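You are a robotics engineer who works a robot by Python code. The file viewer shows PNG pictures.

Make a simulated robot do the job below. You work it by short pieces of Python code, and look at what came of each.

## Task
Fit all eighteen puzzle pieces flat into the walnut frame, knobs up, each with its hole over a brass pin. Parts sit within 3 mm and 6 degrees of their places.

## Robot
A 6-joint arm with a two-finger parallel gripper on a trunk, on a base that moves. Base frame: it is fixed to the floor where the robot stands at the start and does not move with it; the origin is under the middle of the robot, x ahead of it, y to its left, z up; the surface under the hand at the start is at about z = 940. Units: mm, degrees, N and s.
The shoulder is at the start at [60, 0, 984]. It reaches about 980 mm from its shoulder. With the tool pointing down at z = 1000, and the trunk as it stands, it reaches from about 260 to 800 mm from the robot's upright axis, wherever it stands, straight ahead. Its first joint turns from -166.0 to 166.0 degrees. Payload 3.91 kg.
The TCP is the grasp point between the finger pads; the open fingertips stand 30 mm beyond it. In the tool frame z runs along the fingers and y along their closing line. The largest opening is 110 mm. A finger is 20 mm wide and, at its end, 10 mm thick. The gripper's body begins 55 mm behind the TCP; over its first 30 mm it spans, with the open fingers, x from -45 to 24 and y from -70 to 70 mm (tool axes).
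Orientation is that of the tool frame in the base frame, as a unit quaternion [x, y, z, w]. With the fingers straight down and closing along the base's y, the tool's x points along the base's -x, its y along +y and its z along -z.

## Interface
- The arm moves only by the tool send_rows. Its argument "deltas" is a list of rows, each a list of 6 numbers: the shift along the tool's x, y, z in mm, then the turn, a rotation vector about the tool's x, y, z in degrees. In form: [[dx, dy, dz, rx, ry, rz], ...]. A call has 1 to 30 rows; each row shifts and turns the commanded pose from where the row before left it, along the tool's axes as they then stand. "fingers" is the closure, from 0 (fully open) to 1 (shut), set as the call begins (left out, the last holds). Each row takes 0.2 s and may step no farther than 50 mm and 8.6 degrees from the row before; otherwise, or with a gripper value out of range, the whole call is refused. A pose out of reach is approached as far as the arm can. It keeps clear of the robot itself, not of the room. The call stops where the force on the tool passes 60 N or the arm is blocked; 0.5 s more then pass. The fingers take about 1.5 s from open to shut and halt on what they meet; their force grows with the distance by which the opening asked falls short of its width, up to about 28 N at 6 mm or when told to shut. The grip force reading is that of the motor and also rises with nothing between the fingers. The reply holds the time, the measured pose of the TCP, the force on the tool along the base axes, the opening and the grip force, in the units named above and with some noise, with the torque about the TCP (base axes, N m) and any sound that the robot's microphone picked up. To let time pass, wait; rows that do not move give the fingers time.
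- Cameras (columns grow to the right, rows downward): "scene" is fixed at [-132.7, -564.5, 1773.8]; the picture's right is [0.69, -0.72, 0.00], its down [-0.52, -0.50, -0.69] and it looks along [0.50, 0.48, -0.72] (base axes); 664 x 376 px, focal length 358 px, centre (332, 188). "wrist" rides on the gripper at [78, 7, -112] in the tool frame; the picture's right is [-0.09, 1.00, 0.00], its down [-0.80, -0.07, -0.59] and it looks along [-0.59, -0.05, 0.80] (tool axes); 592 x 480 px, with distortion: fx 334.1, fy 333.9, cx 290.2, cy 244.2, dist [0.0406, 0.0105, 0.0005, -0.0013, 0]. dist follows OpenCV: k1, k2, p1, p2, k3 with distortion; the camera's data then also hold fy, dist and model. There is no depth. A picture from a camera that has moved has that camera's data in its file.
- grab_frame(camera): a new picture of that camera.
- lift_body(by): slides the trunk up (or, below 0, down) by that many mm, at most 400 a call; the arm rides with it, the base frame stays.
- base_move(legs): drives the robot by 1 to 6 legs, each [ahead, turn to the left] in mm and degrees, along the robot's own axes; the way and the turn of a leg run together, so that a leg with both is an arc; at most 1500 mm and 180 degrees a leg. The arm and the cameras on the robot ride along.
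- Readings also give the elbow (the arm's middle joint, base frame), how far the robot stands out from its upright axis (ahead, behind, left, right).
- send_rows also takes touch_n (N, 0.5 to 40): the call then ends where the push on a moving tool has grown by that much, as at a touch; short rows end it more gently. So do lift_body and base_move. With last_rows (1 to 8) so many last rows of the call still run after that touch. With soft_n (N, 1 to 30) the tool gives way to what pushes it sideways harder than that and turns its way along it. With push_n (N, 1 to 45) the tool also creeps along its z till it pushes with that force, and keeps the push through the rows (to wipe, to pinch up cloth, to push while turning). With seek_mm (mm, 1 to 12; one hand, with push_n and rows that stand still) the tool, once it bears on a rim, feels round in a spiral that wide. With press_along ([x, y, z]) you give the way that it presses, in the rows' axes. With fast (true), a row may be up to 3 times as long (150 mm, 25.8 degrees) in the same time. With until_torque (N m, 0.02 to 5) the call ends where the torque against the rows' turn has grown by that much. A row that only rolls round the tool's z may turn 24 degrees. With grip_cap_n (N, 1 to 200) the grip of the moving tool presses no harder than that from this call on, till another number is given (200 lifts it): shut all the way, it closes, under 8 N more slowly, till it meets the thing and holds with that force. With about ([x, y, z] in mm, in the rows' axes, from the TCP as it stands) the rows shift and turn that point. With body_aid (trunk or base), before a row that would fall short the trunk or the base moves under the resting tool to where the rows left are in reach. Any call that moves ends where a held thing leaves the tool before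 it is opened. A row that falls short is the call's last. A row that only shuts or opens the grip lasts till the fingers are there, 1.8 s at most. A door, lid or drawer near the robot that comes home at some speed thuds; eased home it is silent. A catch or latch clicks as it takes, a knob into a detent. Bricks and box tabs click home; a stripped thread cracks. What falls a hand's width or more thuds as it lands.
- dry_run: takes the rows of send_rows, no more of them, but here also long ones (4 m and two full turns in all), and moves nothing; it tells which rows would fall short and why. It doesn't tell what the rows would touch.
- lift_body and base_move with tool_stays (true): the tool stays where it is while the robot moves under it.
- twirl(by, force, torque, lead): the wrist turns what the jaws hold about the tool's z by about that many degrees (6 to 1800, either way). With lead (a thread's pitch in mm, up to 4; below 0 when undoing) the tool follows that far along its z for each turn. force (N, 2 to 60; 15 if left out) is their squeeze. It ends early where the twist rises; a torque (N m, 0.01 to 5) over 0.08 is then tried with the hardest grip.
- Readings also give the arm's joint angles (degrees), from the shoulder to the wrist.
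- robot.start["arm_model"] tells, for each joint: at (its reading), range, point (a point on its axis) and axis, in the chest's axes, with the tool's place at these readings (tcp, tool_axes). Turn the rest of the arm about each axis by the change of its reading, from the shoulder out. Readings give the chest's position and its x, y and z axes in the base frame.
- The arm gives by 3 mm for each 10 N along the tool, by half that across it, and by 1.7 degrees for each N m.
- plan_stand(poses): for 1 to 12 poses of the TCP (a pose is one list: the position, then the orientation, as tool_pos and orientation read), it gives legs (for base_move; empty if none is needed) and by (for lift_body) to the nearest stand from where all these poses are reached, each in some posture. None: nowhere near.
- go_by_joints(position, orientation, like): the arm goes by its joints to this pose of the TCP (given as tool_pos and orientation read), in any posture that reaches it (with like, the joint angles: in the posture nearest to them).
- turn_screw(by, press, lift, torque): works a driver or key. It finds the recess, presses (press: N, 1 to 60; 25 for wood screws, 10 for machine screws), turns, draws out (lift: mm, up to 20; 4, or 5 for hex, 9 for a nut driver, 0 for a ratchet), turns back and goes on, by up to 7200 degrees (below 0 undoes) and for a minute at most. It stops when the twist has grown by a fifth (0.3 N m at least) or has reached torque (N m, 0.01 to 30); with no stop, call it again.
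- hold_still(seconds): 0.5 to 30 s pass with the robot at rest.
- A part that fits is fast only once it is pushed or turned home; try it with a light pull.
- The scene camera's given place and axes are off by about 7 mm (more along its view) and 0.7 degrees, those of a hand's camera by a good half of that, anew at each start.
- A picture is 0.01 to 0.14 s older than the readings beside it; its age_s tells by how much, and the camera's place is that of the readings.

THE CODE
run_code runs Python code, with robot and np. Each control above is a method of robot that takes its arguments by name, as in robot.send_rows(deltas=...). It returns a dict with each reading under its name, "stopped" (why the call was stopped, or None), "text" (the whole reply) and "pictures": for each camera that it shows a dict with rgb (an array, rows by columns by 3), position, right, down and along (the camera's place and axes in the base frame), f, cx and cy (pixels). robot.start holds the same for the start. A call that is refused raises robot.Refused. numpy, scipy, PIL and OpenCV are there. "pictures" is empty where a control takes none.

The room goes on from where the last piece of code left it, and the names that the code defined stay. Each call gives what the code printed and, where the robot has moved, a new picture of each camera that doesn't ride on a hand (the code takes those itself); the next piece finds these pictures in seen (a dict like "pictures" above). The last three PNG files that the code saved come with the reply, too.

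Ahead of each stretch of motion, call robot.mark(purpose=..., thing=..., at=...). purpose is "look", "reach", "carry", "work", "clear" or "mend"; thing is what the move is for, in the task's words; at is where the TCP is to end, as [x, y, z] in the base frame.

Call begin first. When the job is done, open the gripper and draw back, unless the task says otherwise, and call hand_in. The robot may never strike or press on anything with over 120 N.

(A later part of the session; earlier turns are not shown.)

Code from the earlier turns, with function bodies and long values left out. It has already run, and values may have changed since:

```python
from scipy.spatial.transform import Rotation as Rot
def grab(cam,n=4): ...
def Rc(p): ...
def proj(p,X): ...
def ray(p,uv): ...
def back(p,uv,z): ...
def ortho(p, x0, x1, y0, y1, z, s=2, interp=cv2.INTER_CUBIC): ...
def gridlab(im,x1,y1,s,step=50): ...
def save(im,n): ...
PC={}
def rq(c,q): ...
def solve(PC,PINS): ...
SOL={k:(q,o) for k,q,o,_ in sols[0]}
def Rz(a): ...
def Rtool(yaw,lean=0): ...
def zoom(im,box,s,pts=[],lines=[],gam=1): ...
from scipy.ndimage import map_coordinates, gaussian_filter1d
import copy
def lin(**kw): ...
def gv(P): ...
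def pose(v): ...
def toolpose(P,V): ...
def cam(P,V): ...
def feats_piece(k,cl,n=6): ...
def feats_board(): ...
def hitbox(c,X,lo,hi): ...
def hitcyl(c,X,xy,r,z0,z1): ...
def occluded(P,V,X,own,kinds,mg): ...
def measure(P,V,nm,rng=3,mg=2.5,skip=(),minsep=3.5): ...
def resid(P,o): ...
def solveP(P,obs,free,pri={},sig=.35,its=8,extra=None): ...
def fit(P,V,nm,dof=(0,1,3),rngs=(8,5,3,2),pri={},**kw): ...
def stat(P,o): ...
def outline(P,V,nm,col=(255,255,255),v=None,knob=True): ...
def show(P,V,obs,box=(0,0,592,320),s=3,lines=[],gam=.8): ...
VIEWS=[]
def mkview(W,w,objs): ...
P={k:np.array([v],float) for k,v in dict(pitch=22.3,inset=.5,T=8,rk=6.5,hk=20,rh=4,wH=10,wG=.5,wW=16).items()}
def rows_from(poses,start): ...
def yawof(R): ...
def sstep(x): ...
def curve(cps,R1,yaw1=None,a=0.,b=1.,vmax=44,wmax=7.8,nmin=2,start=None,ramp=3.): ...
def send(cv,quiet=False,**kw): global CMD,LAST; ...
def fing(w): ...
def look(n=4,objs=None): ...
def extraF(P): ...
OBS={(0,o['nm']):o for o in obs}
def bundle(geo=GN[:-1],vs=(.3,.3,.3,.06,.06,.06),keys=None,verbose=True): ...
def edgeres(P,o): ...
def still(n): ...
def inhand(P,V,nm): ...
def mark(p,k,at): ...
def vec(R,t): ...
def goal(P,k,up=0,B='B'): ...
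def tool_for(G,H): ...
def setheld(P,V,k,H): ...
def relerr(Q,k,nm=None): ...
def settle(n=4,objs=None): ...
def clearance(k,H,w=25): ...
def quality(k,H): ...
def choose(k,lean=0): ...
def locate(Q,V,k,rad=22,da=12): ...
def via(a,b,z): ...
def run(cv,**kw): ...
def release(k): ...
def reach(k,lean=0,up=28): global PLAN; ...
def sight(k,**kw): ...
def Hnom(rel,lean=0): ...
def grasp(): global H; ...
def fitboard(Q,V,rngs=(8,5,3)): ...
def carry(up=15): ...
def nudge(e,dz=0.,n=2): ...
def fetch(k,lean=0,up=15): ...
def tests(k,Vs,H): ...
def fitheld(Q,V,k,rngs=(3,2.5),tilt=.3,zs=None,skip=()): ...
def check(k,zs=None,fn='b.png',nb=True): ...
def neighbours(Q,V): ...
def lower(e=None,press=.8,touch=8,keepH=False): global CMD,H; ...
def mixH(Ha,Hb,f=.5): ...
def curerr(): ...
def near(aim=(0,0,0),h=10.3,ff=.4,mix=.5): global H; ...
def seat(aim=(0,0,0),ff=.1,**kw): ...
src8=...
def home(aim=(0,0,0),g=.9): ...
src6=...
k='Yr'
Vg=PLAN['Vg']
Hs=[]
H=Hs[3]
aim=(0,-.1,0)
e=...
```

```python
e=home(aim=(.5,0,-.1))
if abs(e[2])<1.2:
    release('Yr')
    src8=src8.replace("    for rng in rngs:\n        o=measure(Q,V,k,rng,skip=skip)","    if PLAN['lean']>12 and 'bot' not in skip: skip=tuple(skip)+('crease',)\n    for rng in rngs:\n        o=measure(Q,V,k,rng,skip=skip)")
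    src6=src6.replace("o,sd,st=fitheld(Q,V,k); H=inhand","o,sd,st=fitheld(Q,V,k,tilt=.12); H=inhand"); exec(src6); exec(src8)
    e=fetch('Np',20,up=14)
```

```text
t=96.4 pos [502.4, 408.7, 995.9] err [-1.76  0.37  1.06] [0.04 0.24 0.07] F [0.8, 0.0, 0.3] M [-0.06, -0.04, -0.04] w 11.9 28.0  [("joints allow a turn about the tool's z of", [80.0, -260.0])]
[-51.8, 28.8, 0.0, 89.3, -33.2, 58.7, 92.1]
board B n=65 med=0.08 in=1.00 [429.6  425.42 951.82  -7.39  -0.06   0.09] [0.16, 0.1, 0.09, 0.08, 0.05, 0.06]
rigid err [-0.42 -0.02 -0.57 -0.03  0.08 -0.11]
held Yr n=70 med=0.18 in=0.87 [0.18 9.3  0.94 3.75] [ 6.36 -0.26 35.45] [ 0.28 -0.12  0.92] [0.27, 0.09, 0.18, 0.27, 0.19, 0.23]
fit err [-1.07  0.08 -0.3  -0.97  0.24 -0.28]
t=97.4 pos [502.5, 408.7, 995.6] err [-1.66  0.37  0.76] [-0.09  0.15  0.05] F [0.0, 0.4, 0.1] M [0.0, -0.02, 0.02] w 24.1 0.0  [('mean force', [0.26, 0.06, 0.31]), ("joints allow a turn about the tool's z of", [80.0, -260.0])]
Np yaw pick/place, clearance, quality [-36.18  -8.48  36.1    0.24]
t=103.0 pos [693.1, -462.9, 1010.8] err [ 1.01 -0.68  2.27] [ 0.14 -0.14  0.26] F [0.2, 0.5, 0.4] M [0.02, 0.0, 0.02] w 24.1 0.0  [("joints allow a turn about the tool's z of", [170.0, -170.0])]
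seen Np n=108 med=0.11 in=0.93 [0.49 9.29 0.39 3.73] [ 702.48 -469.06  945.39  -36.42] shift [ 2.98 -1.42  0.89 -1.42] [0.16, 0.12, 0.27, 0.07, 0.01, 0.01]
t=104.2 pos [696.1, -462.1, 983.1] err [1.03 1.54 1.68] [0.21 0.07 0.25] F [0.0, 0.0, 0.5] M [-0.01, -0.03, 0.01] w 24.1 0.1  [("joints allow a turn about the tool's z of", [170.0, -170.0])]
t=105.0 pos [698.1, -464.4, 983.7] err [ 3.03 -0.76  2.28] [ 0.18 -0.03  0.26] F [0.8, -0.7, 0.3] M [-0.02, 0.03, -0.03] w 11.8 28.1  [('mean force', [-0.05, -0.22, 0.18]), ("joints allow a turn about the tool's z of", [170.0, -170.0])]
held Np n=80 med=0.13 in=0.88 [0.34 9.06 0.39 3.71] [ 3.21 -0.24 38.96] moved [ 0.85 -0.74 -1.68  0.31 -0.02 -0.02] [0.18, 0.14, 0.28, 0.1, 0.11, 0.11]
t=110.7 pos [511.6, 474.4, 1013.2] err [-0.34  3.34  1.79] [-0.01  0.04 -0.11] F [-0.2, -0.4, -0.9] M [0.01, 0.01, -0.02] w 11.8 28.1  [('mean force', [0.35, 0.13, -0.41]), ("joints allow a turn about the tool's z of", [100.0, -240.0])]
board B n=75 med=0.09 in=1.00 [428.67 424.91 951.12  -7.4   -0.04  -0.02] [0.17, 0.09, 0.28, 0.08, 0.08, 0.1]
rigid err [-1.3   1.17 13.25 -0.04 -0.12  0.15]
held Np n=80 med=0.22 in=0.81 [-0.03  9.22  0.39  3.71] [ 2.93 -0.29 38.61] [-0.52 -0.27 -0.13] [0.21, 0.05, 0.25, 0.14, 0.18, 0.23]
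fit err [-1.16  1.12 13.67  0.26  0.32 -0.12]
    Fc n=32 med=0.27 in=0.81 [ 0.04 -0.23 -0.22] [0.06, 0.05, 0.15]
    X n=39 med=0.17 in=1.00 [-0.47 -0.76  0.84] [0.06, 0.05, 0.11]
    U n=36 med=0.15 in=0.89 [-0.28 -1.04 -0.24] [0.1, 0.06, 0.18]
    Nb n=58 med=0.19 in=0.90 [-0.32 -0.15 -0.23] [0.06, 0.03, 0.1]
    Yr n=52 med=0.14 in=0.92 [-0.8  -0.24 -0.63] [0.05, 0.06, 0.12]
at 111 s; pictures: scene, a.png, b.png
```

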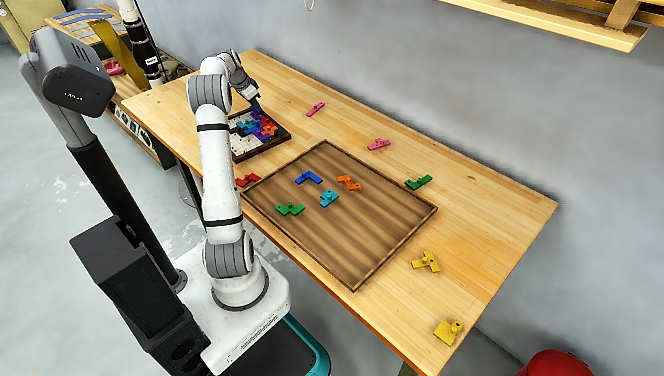

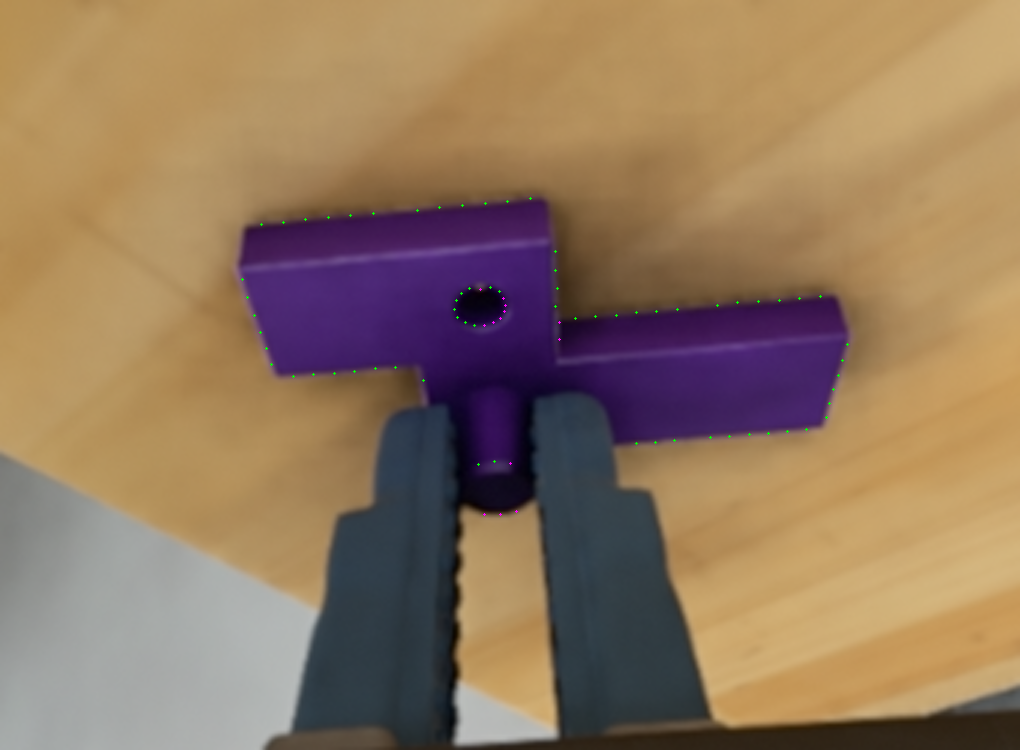

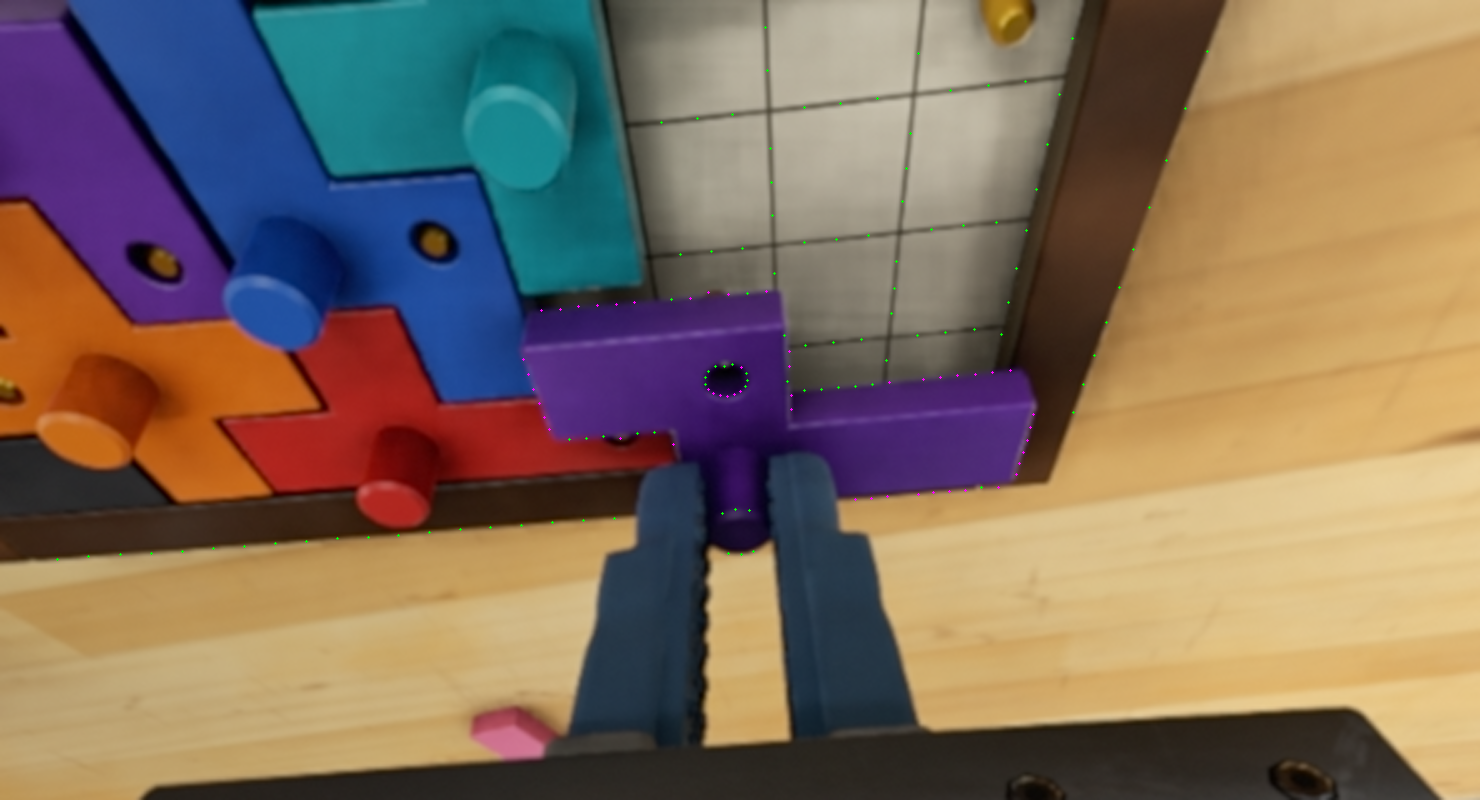

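```python
aim=(-.15,-.2,0)
e=near(aim,h=10.5,ff=0,mix=.3)
if np.hypot(e[0]-aim[0],e[1]-aim[1])<.9: e=seat(aim,ff=.1,press=.8)
```

```text
t=111.5 pos [512.6, 470.4, 1008.3] err [-0.26  0.82 -0.24] [-0.01  0.04 -0.07] F [0.3, 0.2, -1.2] M [0.01, -0.01, -0.06] w 11.8 28.0  [("joints allow a turn about the tool's z of", [100.0, -240.0])]
board B n=76 med=0.07 in=1.00 [428.55 425.88 951.81  -7.45  -0.01   0.01] [0.17, 0.09, 0.28, 0.08, 0.07, 0.1]
rigid err [-0.02 -1.06  9.82  0.07 -0.03  0.11]
held Np n=80 med=0.14 in=0.99 [0.07 8.7  0.39 3.69] [ 3.49 -0.25 38.26] [-0.31  0.06 -0.2 ] [0.2, 0.05, 0.25, 0.13, 0.17, 0.22]
fit err [-0.56 -1.06 10.25  0.37  0.2   0.18]
step radial -0.42 tang -1.69 -> left radial -0.61 tangential -0.62
t=112.7 pos [513.0, 472.2, 999.1] err [0.08 1.66 1.18] [-0.03  0.04  0.12] F [0.0, 1.0, -0.2] M [0.03, -0.04, -0.03] w 11.8 28.0  [("joints allow a turn about the tool's z of", [100.0, -240.0])]
board B n=62 med=0.09 in=1.00 [428.4  425.27 950.53  -7.24  -0.04   0.01] [0.18, 0.08, 0.26, 0.09, 0.07, 0.1]
rigid err [ 0.26  0.22  0.55  0.1  -0.02  0.  ]
held Np n=80 med=0.14 in=0.94 [0.2  9.3  0.52 3.72] [ 3.21 -0.25 38.68] [-0.49 -0.34 -0.38] [0.21, 0.05, 0.23, 0.16, 0.18, 0.21]
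fit err [ 0.12  0.22  0.69  0.62  0.31 -0.34]
radial 0.33 tangential -0.08
at 113 s; pictures: scene, b.png, c.png
```

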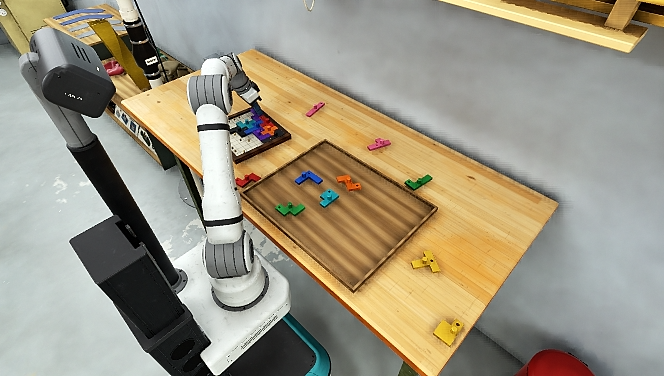

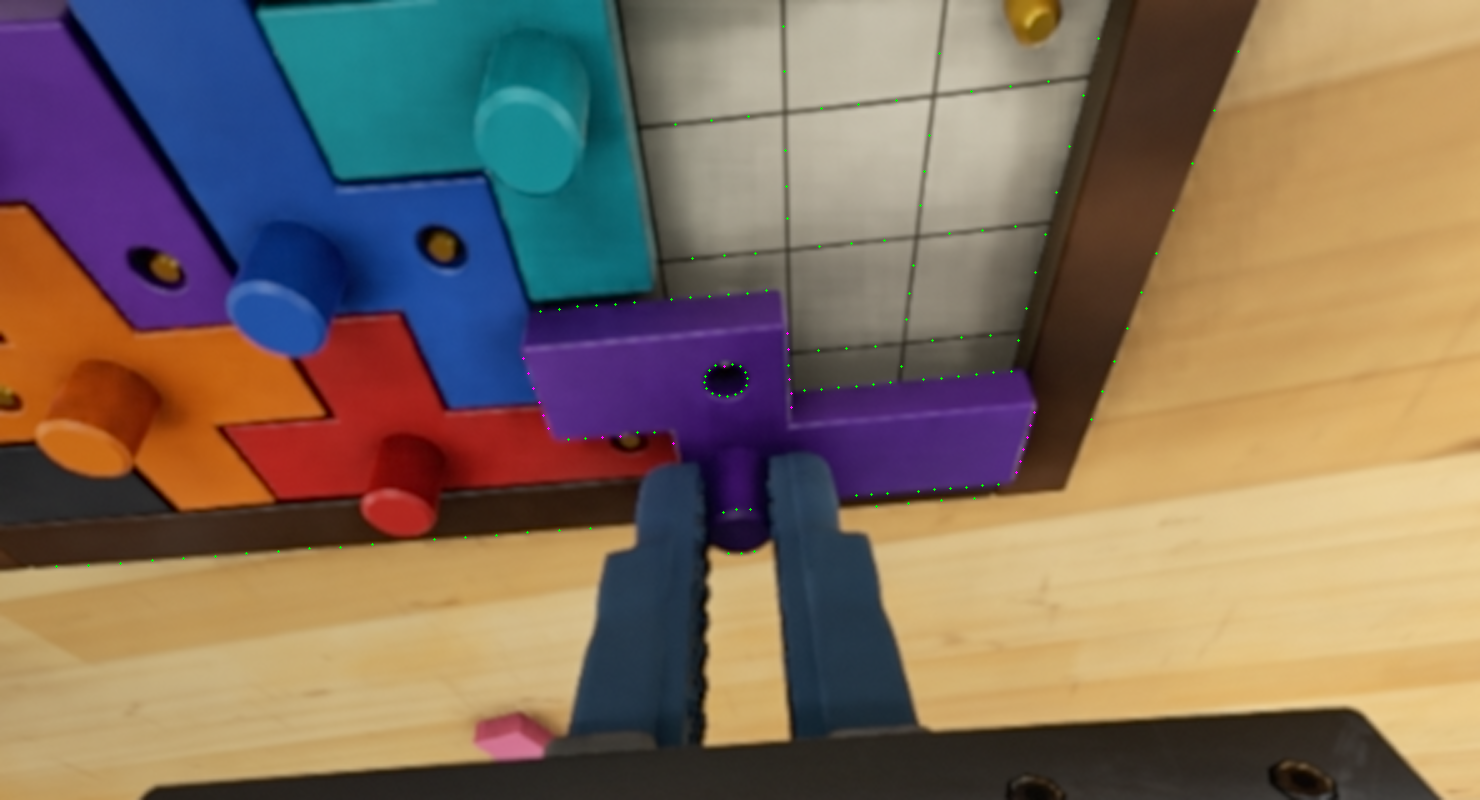

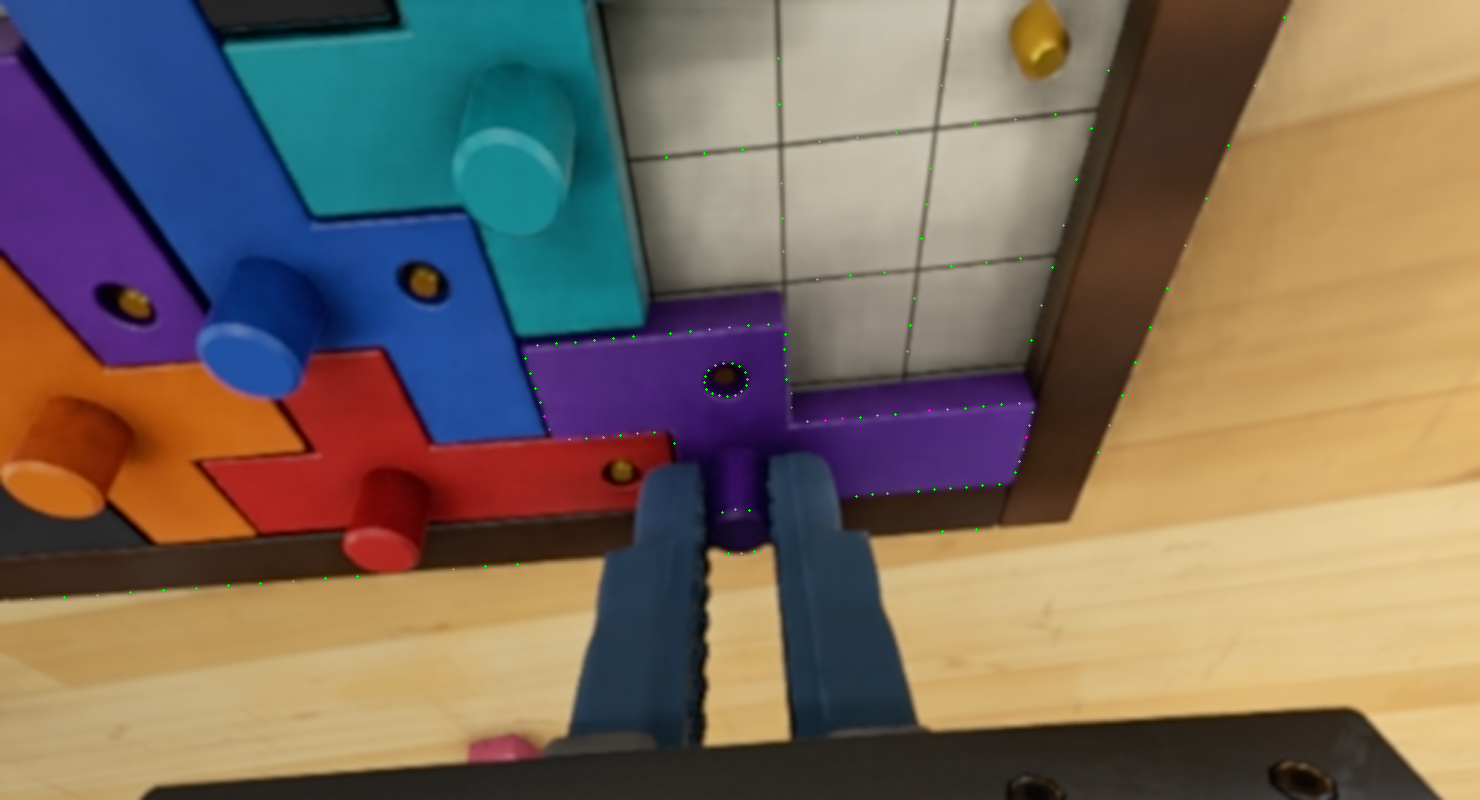

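```python
e=home(aim=(.3,.1,0))
if abs(e[2])<1.2:
    release('Np'); P['B'][:4]=[427.8,426.0,950.7,-7.32]
    e=fetch('W',up=13.5)
```

```text
t=113.4 pos [511.9, 471.4, 997.6] err [-1.04  0.96  0.83] [-0.01  0.04  0.06] F [1.5, -0.2, 1.5] M [-0.01, -0.11, -0.03] w 11.8 27.8  [("joints allow a turn about the tool's z of", [100.0, -240.0])]
[-51.4, 34.3, 0.0, 77.5, -19.9, 59.0, 67.5]
board B n=62 med=0.06 in=1.00 [428.34 425.7  950.87  -7.41  -0.01  -0.01] [0.18, 0.08, 0.25, 0.08, 0.07, 0.1]
rigid err [ 0.29  0.04 -1.01  0.12  0.08 -0.05]
held Np n=80 med=0.13 in=0.86 [0.13 9.3  0.42 3.73] [ 3.44 -0.21 38.57] [-0.07  0.07  0.13] [0.21, 0.05, 0.23, 0.14, 0.17, 0.2]
fit err [-0.1   0.08 -0.85  0.02  0.19  0.02]
t=114.0 pos [511.9, 471.8, 997.3] err [-1.04  1.36  0.53] [-0.01  0.04  0.06] F [0.1, 0.2, -0.6] M [0.0, 0.0, 0.03] w 23.9 0.1  [('mean force', [1.01, 0.0, 0.67]), ("joints allow a turn about the tool's z of", [100.0, -240.0])]
W yaw pick/place, clearance, quality [20.   12.59 11.97  0.2 ]
t=117.7 pos [293.0, 24.6, 1015.7] err [ 1.53 -1.87  1.2 ] [-0.    0.    0.15] F [1.0, 0.5, -0.4] M [0.01, 0.01, -0.02] w 23.9 0.0  [("joints allow a turn about the tool's z of", [180.0, -150.0])]
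seen W n=112 med=0.14 in=0.93 [0.39 9.08 0.33 3.79] [291.58  27.78 952.25  -0.08] shift [-0.45  1.1   1.75 -0.17] [0.14, 0.07, 0.4, 0.1, 0.01, 0.01]
t=118.9 pos [291.4, 27.7, 989.8] err [0.39 0.12 1.55] [-0.11 -0.02  0.04] F [0.3, 0.2, 1.0] M [0.0, 0.01, -0.03] w 23.9 0.2  [("joints allow a turn about the tool's z of", [180.0, -160.0])]
t=119.7 pos [291.2, 27.7, 989.8] err [0.19 0.12 1.55] [-0.11 -0.02  0.04] F [-0.9, -0.7, 0.4] M [0.01, -0.01, 0.01] w 11.9 27.9  [('mean force', [0.23, -0.07, 0.39]), ("joints allow a turn about the tool's z of", [180.0, -160.0])]
held W n=82 med=0.11 in=0.93 [0.47 9.13 0.3  3.77] [-0.35 -0.29 36.31] moved [-0.12 -0.39 -0.31  0.04 -0.    0.01] [0.16, 0.08, 0.37, 0.11, 0.12, 0.12]
t=124.0 pos [457.6, 501.0, 1011.3] err [-1.48  1.1   1.49] [ 0.03 -0.23  0.22] F [0.2, -0.8, -0.9] M [0.01, 0.02, 0.01] w 11.9 27.7  [('mean force', [0.25, -0.04, -0.52]), ("joints allow a turn about the tool's z of", [130.0, -210.0])]
board B n=77 med=0.10 in=1.00 [429.01 426.81 950.27  -7.31   0.02   0.06] [0.05, 0.04, 0.08, 0.03, 0.08, 0.07]
rigid err [-1.05 -0.98 13.94  0.18 -0.01 -0.14]
held W n=83 med=0.21 in=0.88 [0.35 9.27 0.18 3.74] [-0.59 -0.14 36.41] [-0.22 -0.05 -0.07] [0.13, 0.06, 0.26, 0.13, 0.27, 0.28]
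fit err [-0.87 -0.76 13.84  0.25  0.21 -0.11]
    Fc n=75 med=0.15 in=0.88 [-0.22 -0.12  0.  ] [0.03, 0.04, 0.08]
    X n=39 med=0.18 in=1.00 [-0.58 -0.53  0.74] [0.06, 0.04, 0.11]
    Fk n=57 med=0.28 in=0.58 [ 1.03 -0.22 -0.41] [0.04, 0.04, 0.09]
    U n=46 med=0.12 in=0.87 [-0.43 -0.8  -0.27] [0.08, 0.06, 0.18]
    Nb n=81 med=0.25 in=0.96 [-0.41  0.06 -0.48] [0.05, 0.03, 0.06]
    Yr n=61 med=0.15 in=0.90 [-1.02 -0.12 -0.84] [0.07, 0.05, 0.12]
    Np n=18 med=0.13 in=0.94 [-0.33  0.54  0.48] [0.08, 0.11, 0.16]
at 124 s; pictures: scene, a.png, b.png
```

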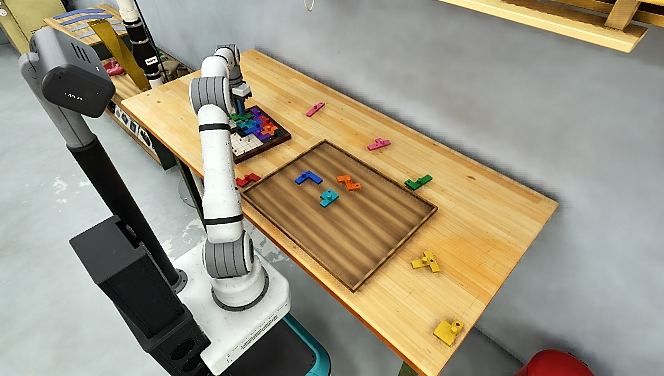

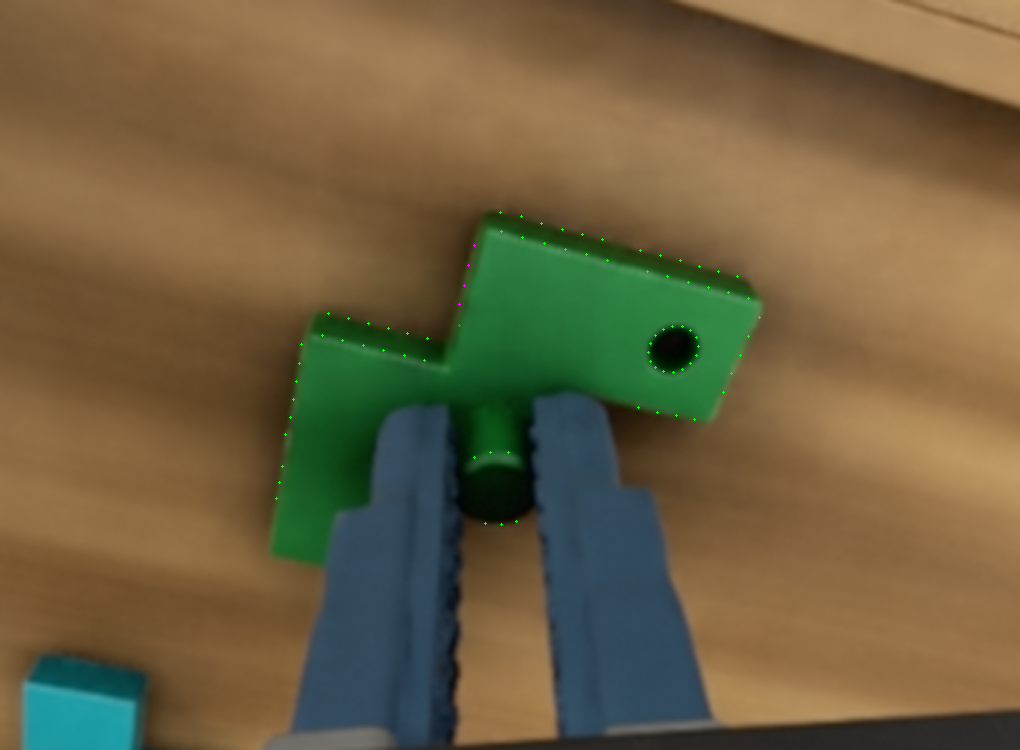

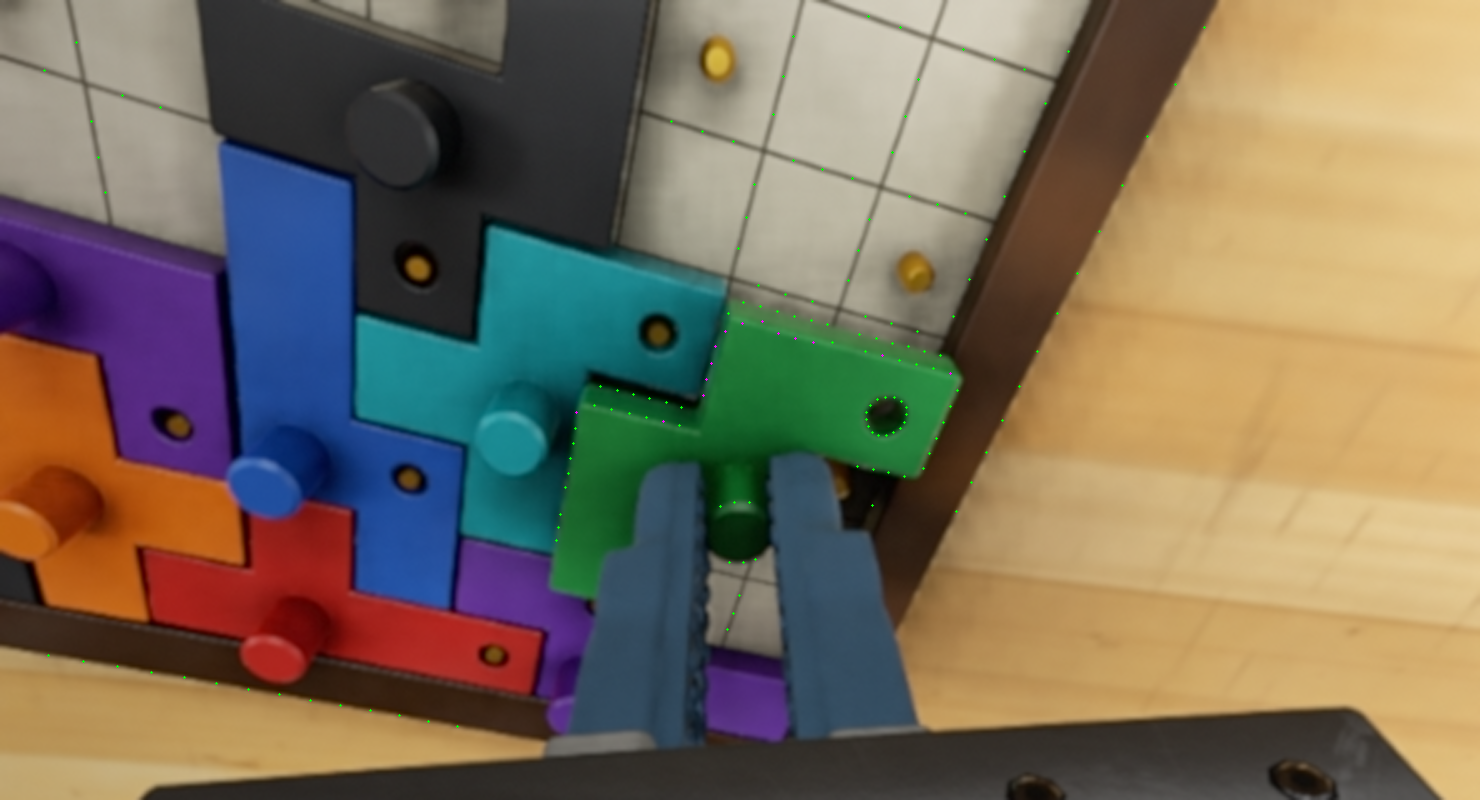

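```python
src8=src8.replace("zs=[z for z in (h-1.5,h-3.5,h-7.5,h-12) if z>3]+[1.,0.]","zs=[z+press for z in (max(e[2]-1.3,10.5),11.,9.,5.5,2.) if z<e[2]]+[.6,0.]")
exec(src8)
def place(aim,mix=.3,**kw):
    global H
    if mix: H=mixH(H,inhand(PLAN['Q'],PLAN['V'],PLAN['k']),mix)
    return seat(aim,ff=.15,press=1.3,**kw)
e=place((-.2,-.2,0))
```

```text
t=125.6 pos [458.9, 501.3, 996.5] err [-1.15  0.67  1.89] [ 0.03 -0.23  0.43] F [0.2, 0.4, 4.5] M [-0.03, 0.08, 0.01] w 11.9 28.4  [("joints allow a turn about the tool's z of", [130.0, -210.0])]
board B n=64 med=0.09 in=1.00 [428.58 426.24 948.97  -7.27  -0.     0.03] [0.05, 0.04, 0.08, 0.04, 0.07, 0.07]
rigid err [ 0.34  0.49  0.02  0.21  0.02 -0.15]
held W n=58 med=0.14 in=1.00 [0.5  9.3  0.02 3.76] [-0.67 -0.15 36.58] [-0.16 -0.1  -0.21] [0.13, 0.06, 0.27, 0.18, 0.28, 0.28]
fit err [ 0.54  0.67 -0.22  0.42  0.21 -0.19]
radial 0.60 tangential -0.04
at 126 s; pictures: scene, c.png
```

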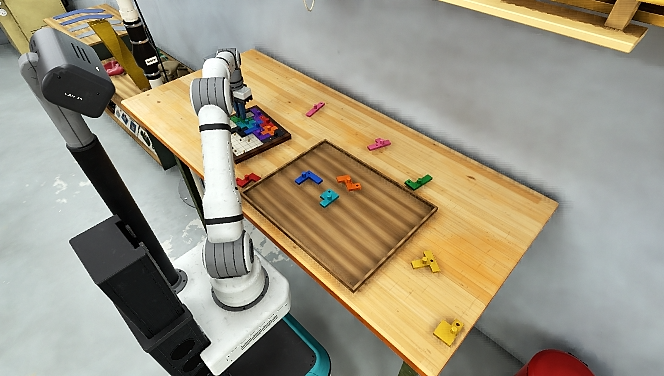

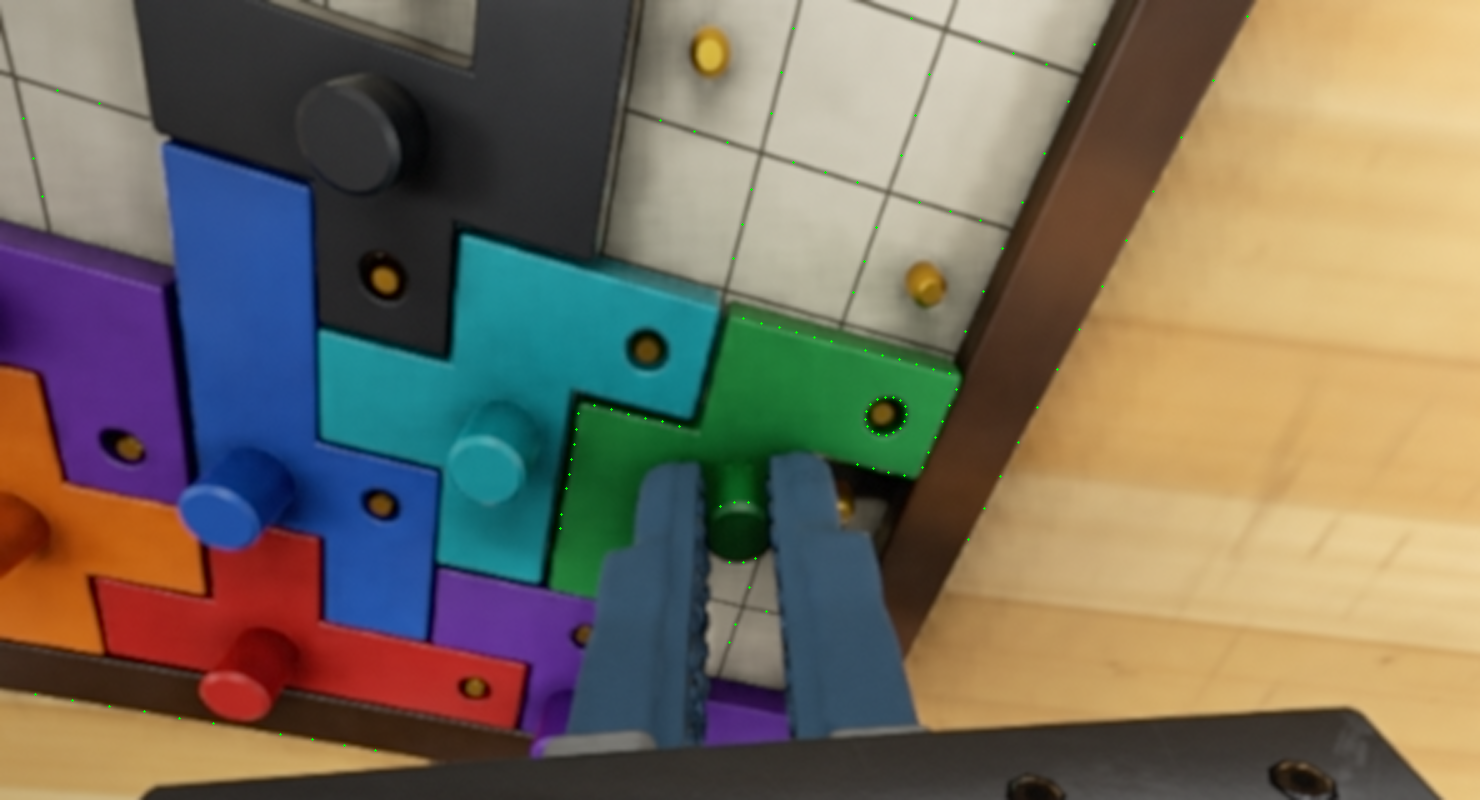

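```python
_=nudge([.75,.85,.2],dz=1.5,n=3); e=PLAN['er']
if abs(e[2])<1.2 and max(e[:2])<.25:
    release('W'); e=fetch('Py',up=13.5)
```

```text
t=126.3 pos [459.0, 501.4, 996.0] err [-0.2   1.52 -0.11] [ 0.02 -0.23  0.16] F [1.3, 0.2, 0.7] M [0.05, 0.01, 0.02] w 11.9 28.0  [('mean force', [0.39, 0.44, 1.83]), ("joints allow a turn about the tool's z of", [130.0, -210.0])]
[-51.5, 37.8, 0.0, 69.5, -0.2, 72.6, 39.0]
board B n=66 med=0.10 in=0.98 [428.31 426.26 950.35  -7.35   0.02  -0.02] [0.05, 0.04, 0.08, 0.04, 0.08, 0.08]
rigid err [-0.18 -0.28  0.08 -0.29  0.04 -0.19]
held W n=59 med=0.21 in=0.81 [0.09 9.3  1.19 3.79] [ 0.11 -0.46 35.81] [ 0.28  0.12 -0.11] [0.14, 0.07, 0.28, 0.21, 0.28, 0.29]
fit err [-0.61 -0.66  0.61 -0.18 -0.27 -0.18]
t=127.1 pos [459.5, 501.3, 995.9] err [ 0.3   1.42 -0.21] [ 0.02 -0.23  0.16] F [-0.2, -0.2, 0.3] M [0.0, 0.02, -0.02] w 23.9 0.0  [('mean force', [0.3, 0.26, 0.72]), ("joints allow a turn about the tool's z of", [130.0, -210.0])]
Py yaw pick/place, clearance, quality [  0.   172.68   6.14   0.21]
t=133.3 pos [301.9, -525.0, 1011.0] err [ 1.68 -0.12  2.5 ] [-0.11 -0.23  0.11] F [-0.4, 0.4, -0.5] M [0.01, 0.0, -0.02] w 23.9 0.0  [("joints allow a turn about the tool's z of", [230.0, -100.0])]
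seen Py n=101 med=0.20 in=0.91 [0.14 8.85 0.02 3.66] [ 303.44 -523.68  942.91    2.04] shift [ 2.62  1.2  -1.6   2.04] [0.37, 0.05, 0.77, 0.11, 0.01, 0.01]
t=134.4 pos [303.3, -524.1, 980.8] err [ 0.46 -0.42  1.89] [-0.23 -0.23  0.11] F [0.4, 0.3, -0.1] M [-0.03, -0.02, -0.02] w 23.9 0.1  [("joints allow a turn about the tool's z of", [230.0, -100.0])]
t=135.2 pos [303.2, -524.2, 980.8] err [ 0.36 -0.52  1.89] [-0.11 -0.23  0.11] F [0.4, 0.2, -0.1] M [0.03, 0.02, -0.01] w 11.7 27.8  [('mean force', [-0.03, 0.13, 0.03]), ("joints allow a turn about the tool's z of", [230.0, -100.0])]
held Py n=64 med=0.12 in=1.00 [0.21 8.94 0.01 3.71] [ 0.23 -0.23 34.24] moved [-0.71 -0.27  1.76 -0.71  0.04  0.02] [0.38, 0.05, 0.66, 0.12, 0.12, 0.11]
t=141.5 pos [482.8, 518.5, 1008.7] err [-1.09 -0.05  0.96] [-0.01 -0.11  0.11] F [0.2, 0.4, -1.9] M [0.06, 0.06, 0.03] w 11.7 27.8  [("joints allow a turn about the tool's z of", [290.0, -50.0])]
board B n=29 med=0.06 in=1.00 [426.35 427.41 950.26  -7.19   0.01  -0.02] [0.3, 0.11, 0.26, 0.14, 0.11, 0.11]
rigid err [ 1.97 -1.21 13.91 -0.04  0.06 -0.41]
held Py n=61 med=0.14 in=0.98 [0.15 9.32 0.78 3.76] [ 0.21 -0.27 34.14] [-0.19  0.12 -0.27] [0.19, 0.05, 0.32, 0.13, 0.28, 0.23]
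fit err [ 1.95 -1.17 14.01  0.23 -0.14 -0.53]
    Fc n=53 med=0.09 in=1.00 [-1.06 -0.57 -0.21] [0.05, 0.04, 0.1]
    Fk n=47 med=0.31 in=0.64 [ 0.14 -0.4  -0.44] [0.06, 0.08, 0.18]
    U n=26 med=0.20 in=0.73 [-0.98  1.19 -0.63] [0.1, 0.09, 0.23]
    Nb n=82 med=0.41 in=0.65 [-0.33 -0.34 -0.56] [0.05, 0.03, 0.06]
    Yr n=67 med=0.14 in=0.93 [-1.72 -0.74 -0.99] [0.04, 0.04, 0.07]
    Np n=66 med=0.14 in=0.98 [-0.69 -0.09  0.18] [0.03, 0.05, 0.06]
    W n=31 med=0.14 in=0.61 [ 0.71 -0.48 -0.21] [0.11, 0.06, 0.21]
at 142 s; pictures: scene, a.png, b.png
```

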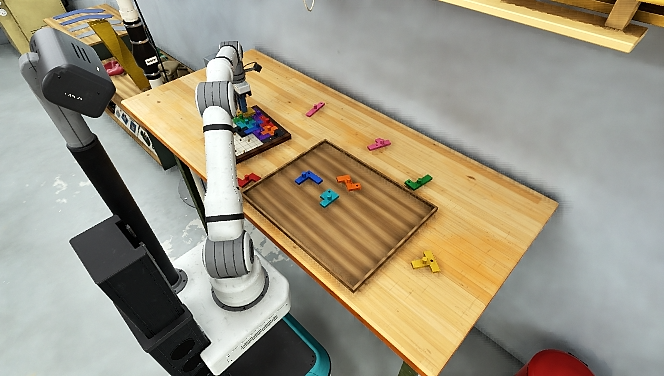

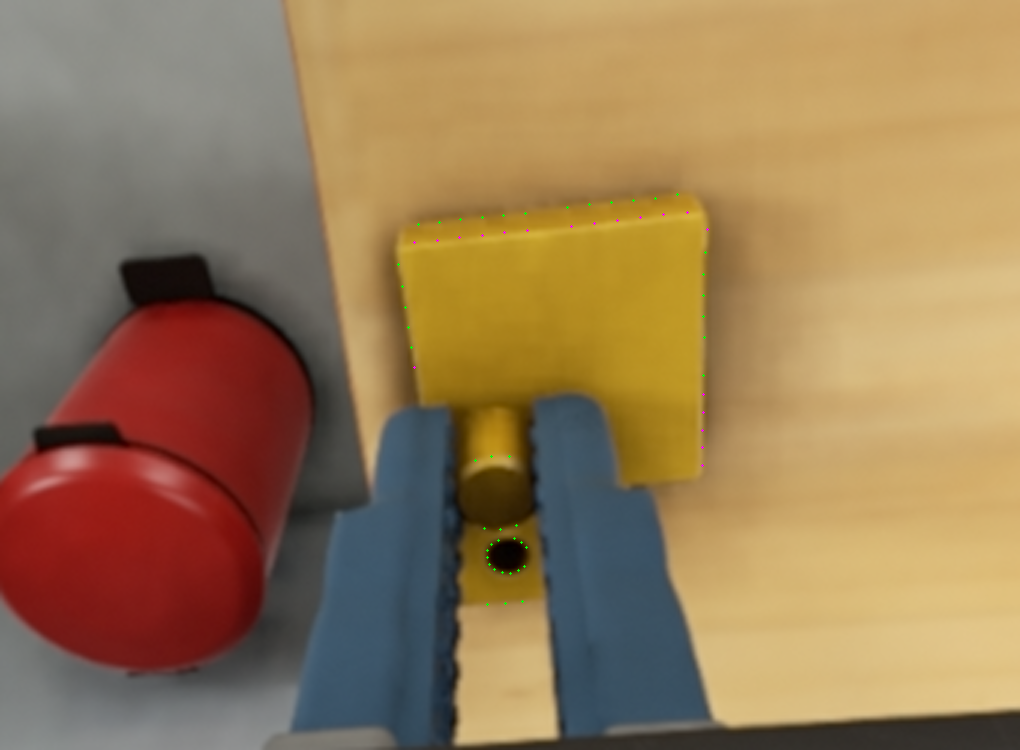

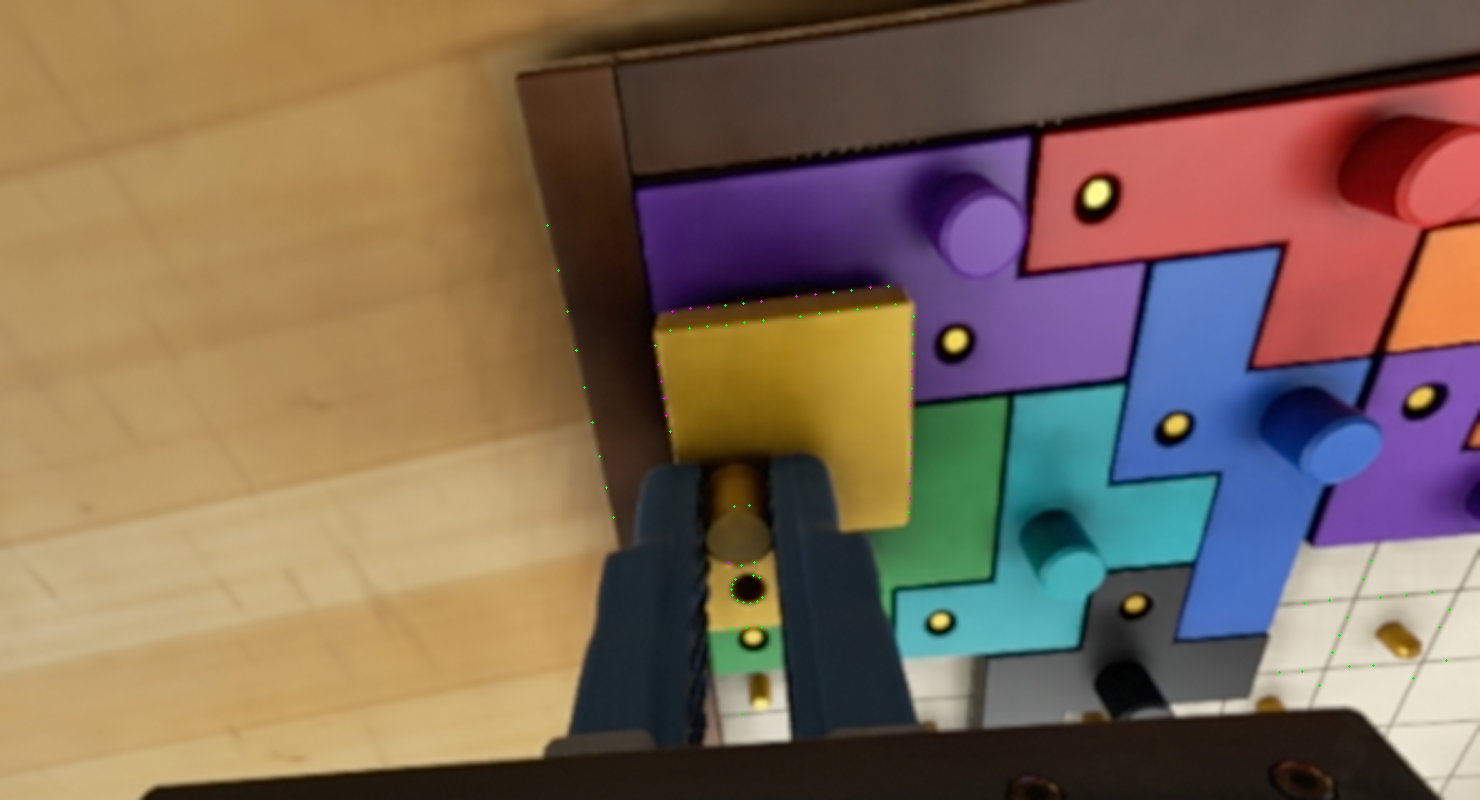

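```python
src10=r'''
def pinof(j):
    q,o=SOL[j]; h=rq(PC[j]['hole'],q); return (o[0]+h[0],o[1]+h[1])
def pinobs(Q,V,zP):
    cm=cam(Q,V); R,t=pose(Q['B']); p=Q['pitch'][0]; out=[]; g=np.arange(-3,3.01,.2); a,b=np.meshgrid(g,g); m=np.hypot(a,b)<2.75; D=np.c_[a[m],b[m],0*a[m]]
    ring=np.array([[3.5*np.cos(x),3.5*np.sin(x),3.] for x in np.arange(8)*np.pi/4])
    for j in V['placed']:
        i_,j_=pinof(j); Xl=np.array([(i_-4)*p,(j_-4.5)*p,zP]); X=R@Xl+t; d=X-cm['position']
        if np.hypot(d[0],d[1])>-d[2]*.95: continue
        if occluded(Q,V,X+ring,'none',np.array(['x']*8),.5).any(): continue
        c=X.copy()
        for it in range(5):
            uv=proj(cm,c+D); f=lambda ch:map_coordinates(V['rgb'][...,ch],[uv[:,1],uv[:,0]],order=1)
            r_,g_,b_=f(0),f(1),f(2); v=np.minimum(r_,g_*1.3)-.9*b_; w=np.clip((v-v.max()*.35)/(v.max()*.3),0,1); c=c+(D*w[:,None]).sum(0)/w.sum()
        area=w.sum()*.04
        if v.max()>22 and 6<area<19 and np.linalg.norm(c-X)<2.2: out.append((j,Xl,proj(cm,c),c-X,d[:2]/-d[2],area))
    return out
'''
exec(src10)
rowsA=[]
for V_ in VIEWS:
    if (V_['id'],'B') in OBS and len(OBS[(V_['id'],'B')]['w'])>70 and V_.get('placed'):
        Q=copy.deepcopy(P); Q['B'][:3]=P['B'][:3]; solveP(Q,[OBS[(V_['id'],'B')]],{'B':range(6)},{'B':(P['B'],[5,5,5,1,.12,.12])})
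        V2=dict(V_); V2['objs']=['B']+V_['placed']
        for j in V_['placed']: Q[j]=vec(*goal(Q,j))
        for j,Xl,uv,d,sl,ar in pinobs(Q,V2,8.): print(V_['id'],j,d[:2],sl,round(ar,1)); rowsA+=[(d[0],sl[0]),(d[1],sl[1])]
A=np.array(rowsA); dz=-(A[:,0]@A[:,1])/(A[:,1]@A[:,1]); print(8+dz,np.std(A[:,0]+dz*A[:,1]))
for x in pinobs(PLAN['Q'],PLAN['V'],8+dz): print(x[0],x[3:])
```

```text
18 Fc [ 0.41 -0.17] [0.63 0.05] 11.4
30 X [-0.16  0.71] [0.04 0.28] 10.3
30 Lk [-0.21  0.64] [-0.11  0.16] 10.9
31 X [-0.17  0.73] [0.05 0.27] 10.2
31 Lk [-0.1   0.62] [-0.11  0.15] 10.4
37 Fc [0.24 0.06] [0.19 0.18] 10.9
37 Fk [ 0.21 -0.08] [ 0.15 -0.09] 11.1
37 Lk [ 0.06 -0.14] [ 0.34 -0.82] 13.0
48 U [ 0.07 -0.3 ] [ 0.5 -0.8] 10.9
48 Nb [ 0.08 -0.05] [ 0.55 -0.46] 11.4
49 Nb [ 0.05 -0.03] [ 0.55 -0.46] 11.7
54 Fc [ 0.28 -0.14] [ 0.34 -0.03] 10.3
54 Fk [ 0.42 -0.27] [ 0.3  -0.31] 10.7
54 U [ 0.09 -0.26] [ 0.54 -0.62] 9.9
54 Nb [ 0.07 -0.11] [ 0.57 -0.34] 10.1
7.573001838663521 0.24556265472110267
Fk (array([-1.06, -0.63,  0.  ]), array([-0.83, -0.41]), np.float32(13.435417))
U (array([-0.98, -1.08,  0.  ]), array([-0.59, -0.72]), np.float32(11.236198))
Nb (array([-0.91, -0.79,  0.  ]), array([-0.56, -0.44]), np.float32(11.565357))
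Yr (array([-0.46, -0.79,  0.  ]), array([-0.26, -0.34]), np.float32(14.462478))
Np (array([-0.65, -0.64,  0.  ]), array([-0.38, -0.18]), np.float32(12.219271))
at 142 s; pictures: none, as the robot has not moved
```

```python
src11=r'''
def fitboard(Q,V,rngs=(6,4,3)):
    def sync():
        for j in V['placed']: Q[j]=vec(*goal(Q,j))
    pri={'B':(P['B'],[1.2,1.2,1.2,.15,.1,.1])}
    for rng in list(rngs)+[3,2.5]:
        sync(); ob=measure(Q,V,'B',rng); pins=pinobs(Q,V,8.6)
        def ex(P_):
            R,t=pose(P_['B']); cm=cam(P_,V)
            return np.concatenate([(proj(cm,R@np.r_[x[1][:2],9.1-1.1*np.hypot(*x[4])]+t)-x[2])/.3 for x in pins])
        sd=solveP(Q,[ob],{'B':range(6)},pri,extra=ex if pins else None)
    sync(); print('board',stat(Q,ob),Q['B'],sd['B'],'pins',len(pins),ex(Q)*.3 if pins else ''); return ob
'''
exec(src11)
Q=PLAN['Q']; V=PLAN['V']; PLAN['ob']=fitboard(Q,V); print(relerr(Q,'Py')); neighbours(Q,V)
tests('Py',[PLAN['Vg'],V],H)
```

```text
board B n=29 med=0.22 in=1.00 [426.25 427.26 950.38  -7.3    0.07  -0.24] [0.09, 0.07, 0.12, 0.04, 0.06, 0.07] pins 6 [-0.34 -0.51 -0.57 -0.53 -0.12 -0.36  0.2   0.03 -0.11 -0.04 -0.08  0.46]
[ 1.91 -0.88 13.57  0.34 -0.23 -0.31]
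    Fc n=53 med=0.11 in=1.00 [-0.9  -0.25 -0.05] [0.05, 0.04, 0.11]
    Fk n=47 med=0.30 in=0.62 [ 0.32 -0.38 -0.48] [0.07, 0.08, 0.18]
    U n=34 med=0.31 in=0.76 [-0.71 -0.81 -0.29] [0.1, 0.09, 0.23]
    Nb n=82 med=0.41 in=0.63 [-0.07  0.05 -0.31] [0.05, 0.03, 0.06]
    Yr n=65 med=0.18 in=0.95 [-1.51 -0.19 -0.89] [0.04, 0.04, 0.07]
    Np n=66 med=0.09 in=1.00 [-0.58  0.39  0.32] [0.03, 0.04, 0.06]
    W n=33 med=0.21 in=0.61 [ 0.77 -0.2   0.09] [0.11, 0.06, 0.2]
58 0 0 [ 0.94 -0.16 33.03] 0.2 [0.47] [9.3] Py n=62 med=0.30 in=0.89
58 0 1 [-0.09 -0.12 34.97] 0.62 [0.08] [9.3] Py n=62 med=0.25 in=0.92
58 0 2 [ 0.71 -0.23 33.68] 0.6 [0.26] [7.93] Py n=62 med=0.11 in=1.00
58 1 0 [ 0.66 -0.17 33.27] 0.22 [0.47] [9.3] Py n=50 med=0.31 in=1.00
58 1 1 [-0.46 -0.14 35.44] 0.6 [0.01] [9.3] Py n=50 med=0.16 in=1.00
58 1 2 [ 0.46 -0.18 34.04] 1.34 [0.22] [8.22] Py n=50 med=0.12 in=1.00
58 3 0 [ 0.7  -0.17 33.09] 0.23 [0.47] [9.3] Py n=44 med=0.27 in=0.95
58 3 1 [-0.43 -0.14 35.37] 0.66 [0.02] [9.3] Py n=44 med=0.17 in=1.00
58 3 2 [ 0.72 -0.2  33.67] 1.63 [0.27] [7.91] Py n=44 med=0.17 in=1.00
59 0 0 [ 0.95 -0.28 32.25] 0.24 [0.47] [9.3] Py n=61 med=0.33 in=0.79
59 0 1 [-0.23 -0.21 34.76] 0.65 [0.05] [9.3] Py n=62 med=0.25 in=0.95
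59 0 2 [-1.23 -0.17 36.54] 0.78 [-0.25] [10.48] Py n=62 med=0.12 in=0.95
59 1 0 [ 1.05 -0.28 32.38] 0.23 [0.47] [9.3] Py n=49 med=0.26 in=0.90
59 1 1 [-0.15 -0.22 34.86] 0.65 [0.01] [9.3] Py n=49 med=0.18 in=0.96
59 1 2 [ 1.18 -0.31 32.88] 1.71 [0.31] [7.77] Py n=49 med=0.16 in=0.96
59 3 0 [ 1.06 -0.29 32.35] 0.23 [0.47] [9.3] Py n=44 med=0.24 in=0.98
59 3 1 [-0.02 -0.24 34.58] 0.67 [0.06] [9.3] Py n=44 med=0.17 in=1.00
59 3 2 [ 1.25 -0.31 32.74] 1.72 [0.33] [7.76] Py n=44 med=0.12 in=1.00
at 142 s; pictures: none, as the robot has not moved
```

```python
e=place((-.25,0,0),mix=.3)
```

```text
t=143.1 pos [480.9, 521.3, 994.0] err [-1.03  1.46  1.06] [-0.01 -0.11  0.26] F [0.8, 0.8, 3.5] M [0.0, 0.11, 0.02] w 11.7 27.8  [("joints allow a turn about the tool's z of", [290.0, -50.0])]
board B n=16 med=0.18 in=1.00 [426.29 426.83 950.03  -7.31   0.14  -0.15] [0.09, 0.09, 0.13, 0.06, 0.08, 0.08] pins 3 [-0.32 -0.46 -0.05 -0.02 -0.13  0.03]
rigid err [-0.33  0.5  -0.98  0.1  -0.22 -0.34]
held Py n=50 med=0.11 in=0.88 [0.35 9.3  0.34 3.82] [ 0.05 -0.19 34.08] [-0.14 -0.18 -0.27] [0.24, 0.06, 0.33, 0.15, 0.29, 0.26]
fit err [-0.5   0.45 -0.85  0.38 -0.35 -0.16]
radial 0.25 tangential 0.54
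at 143 s; pictures: scene, c.png
```

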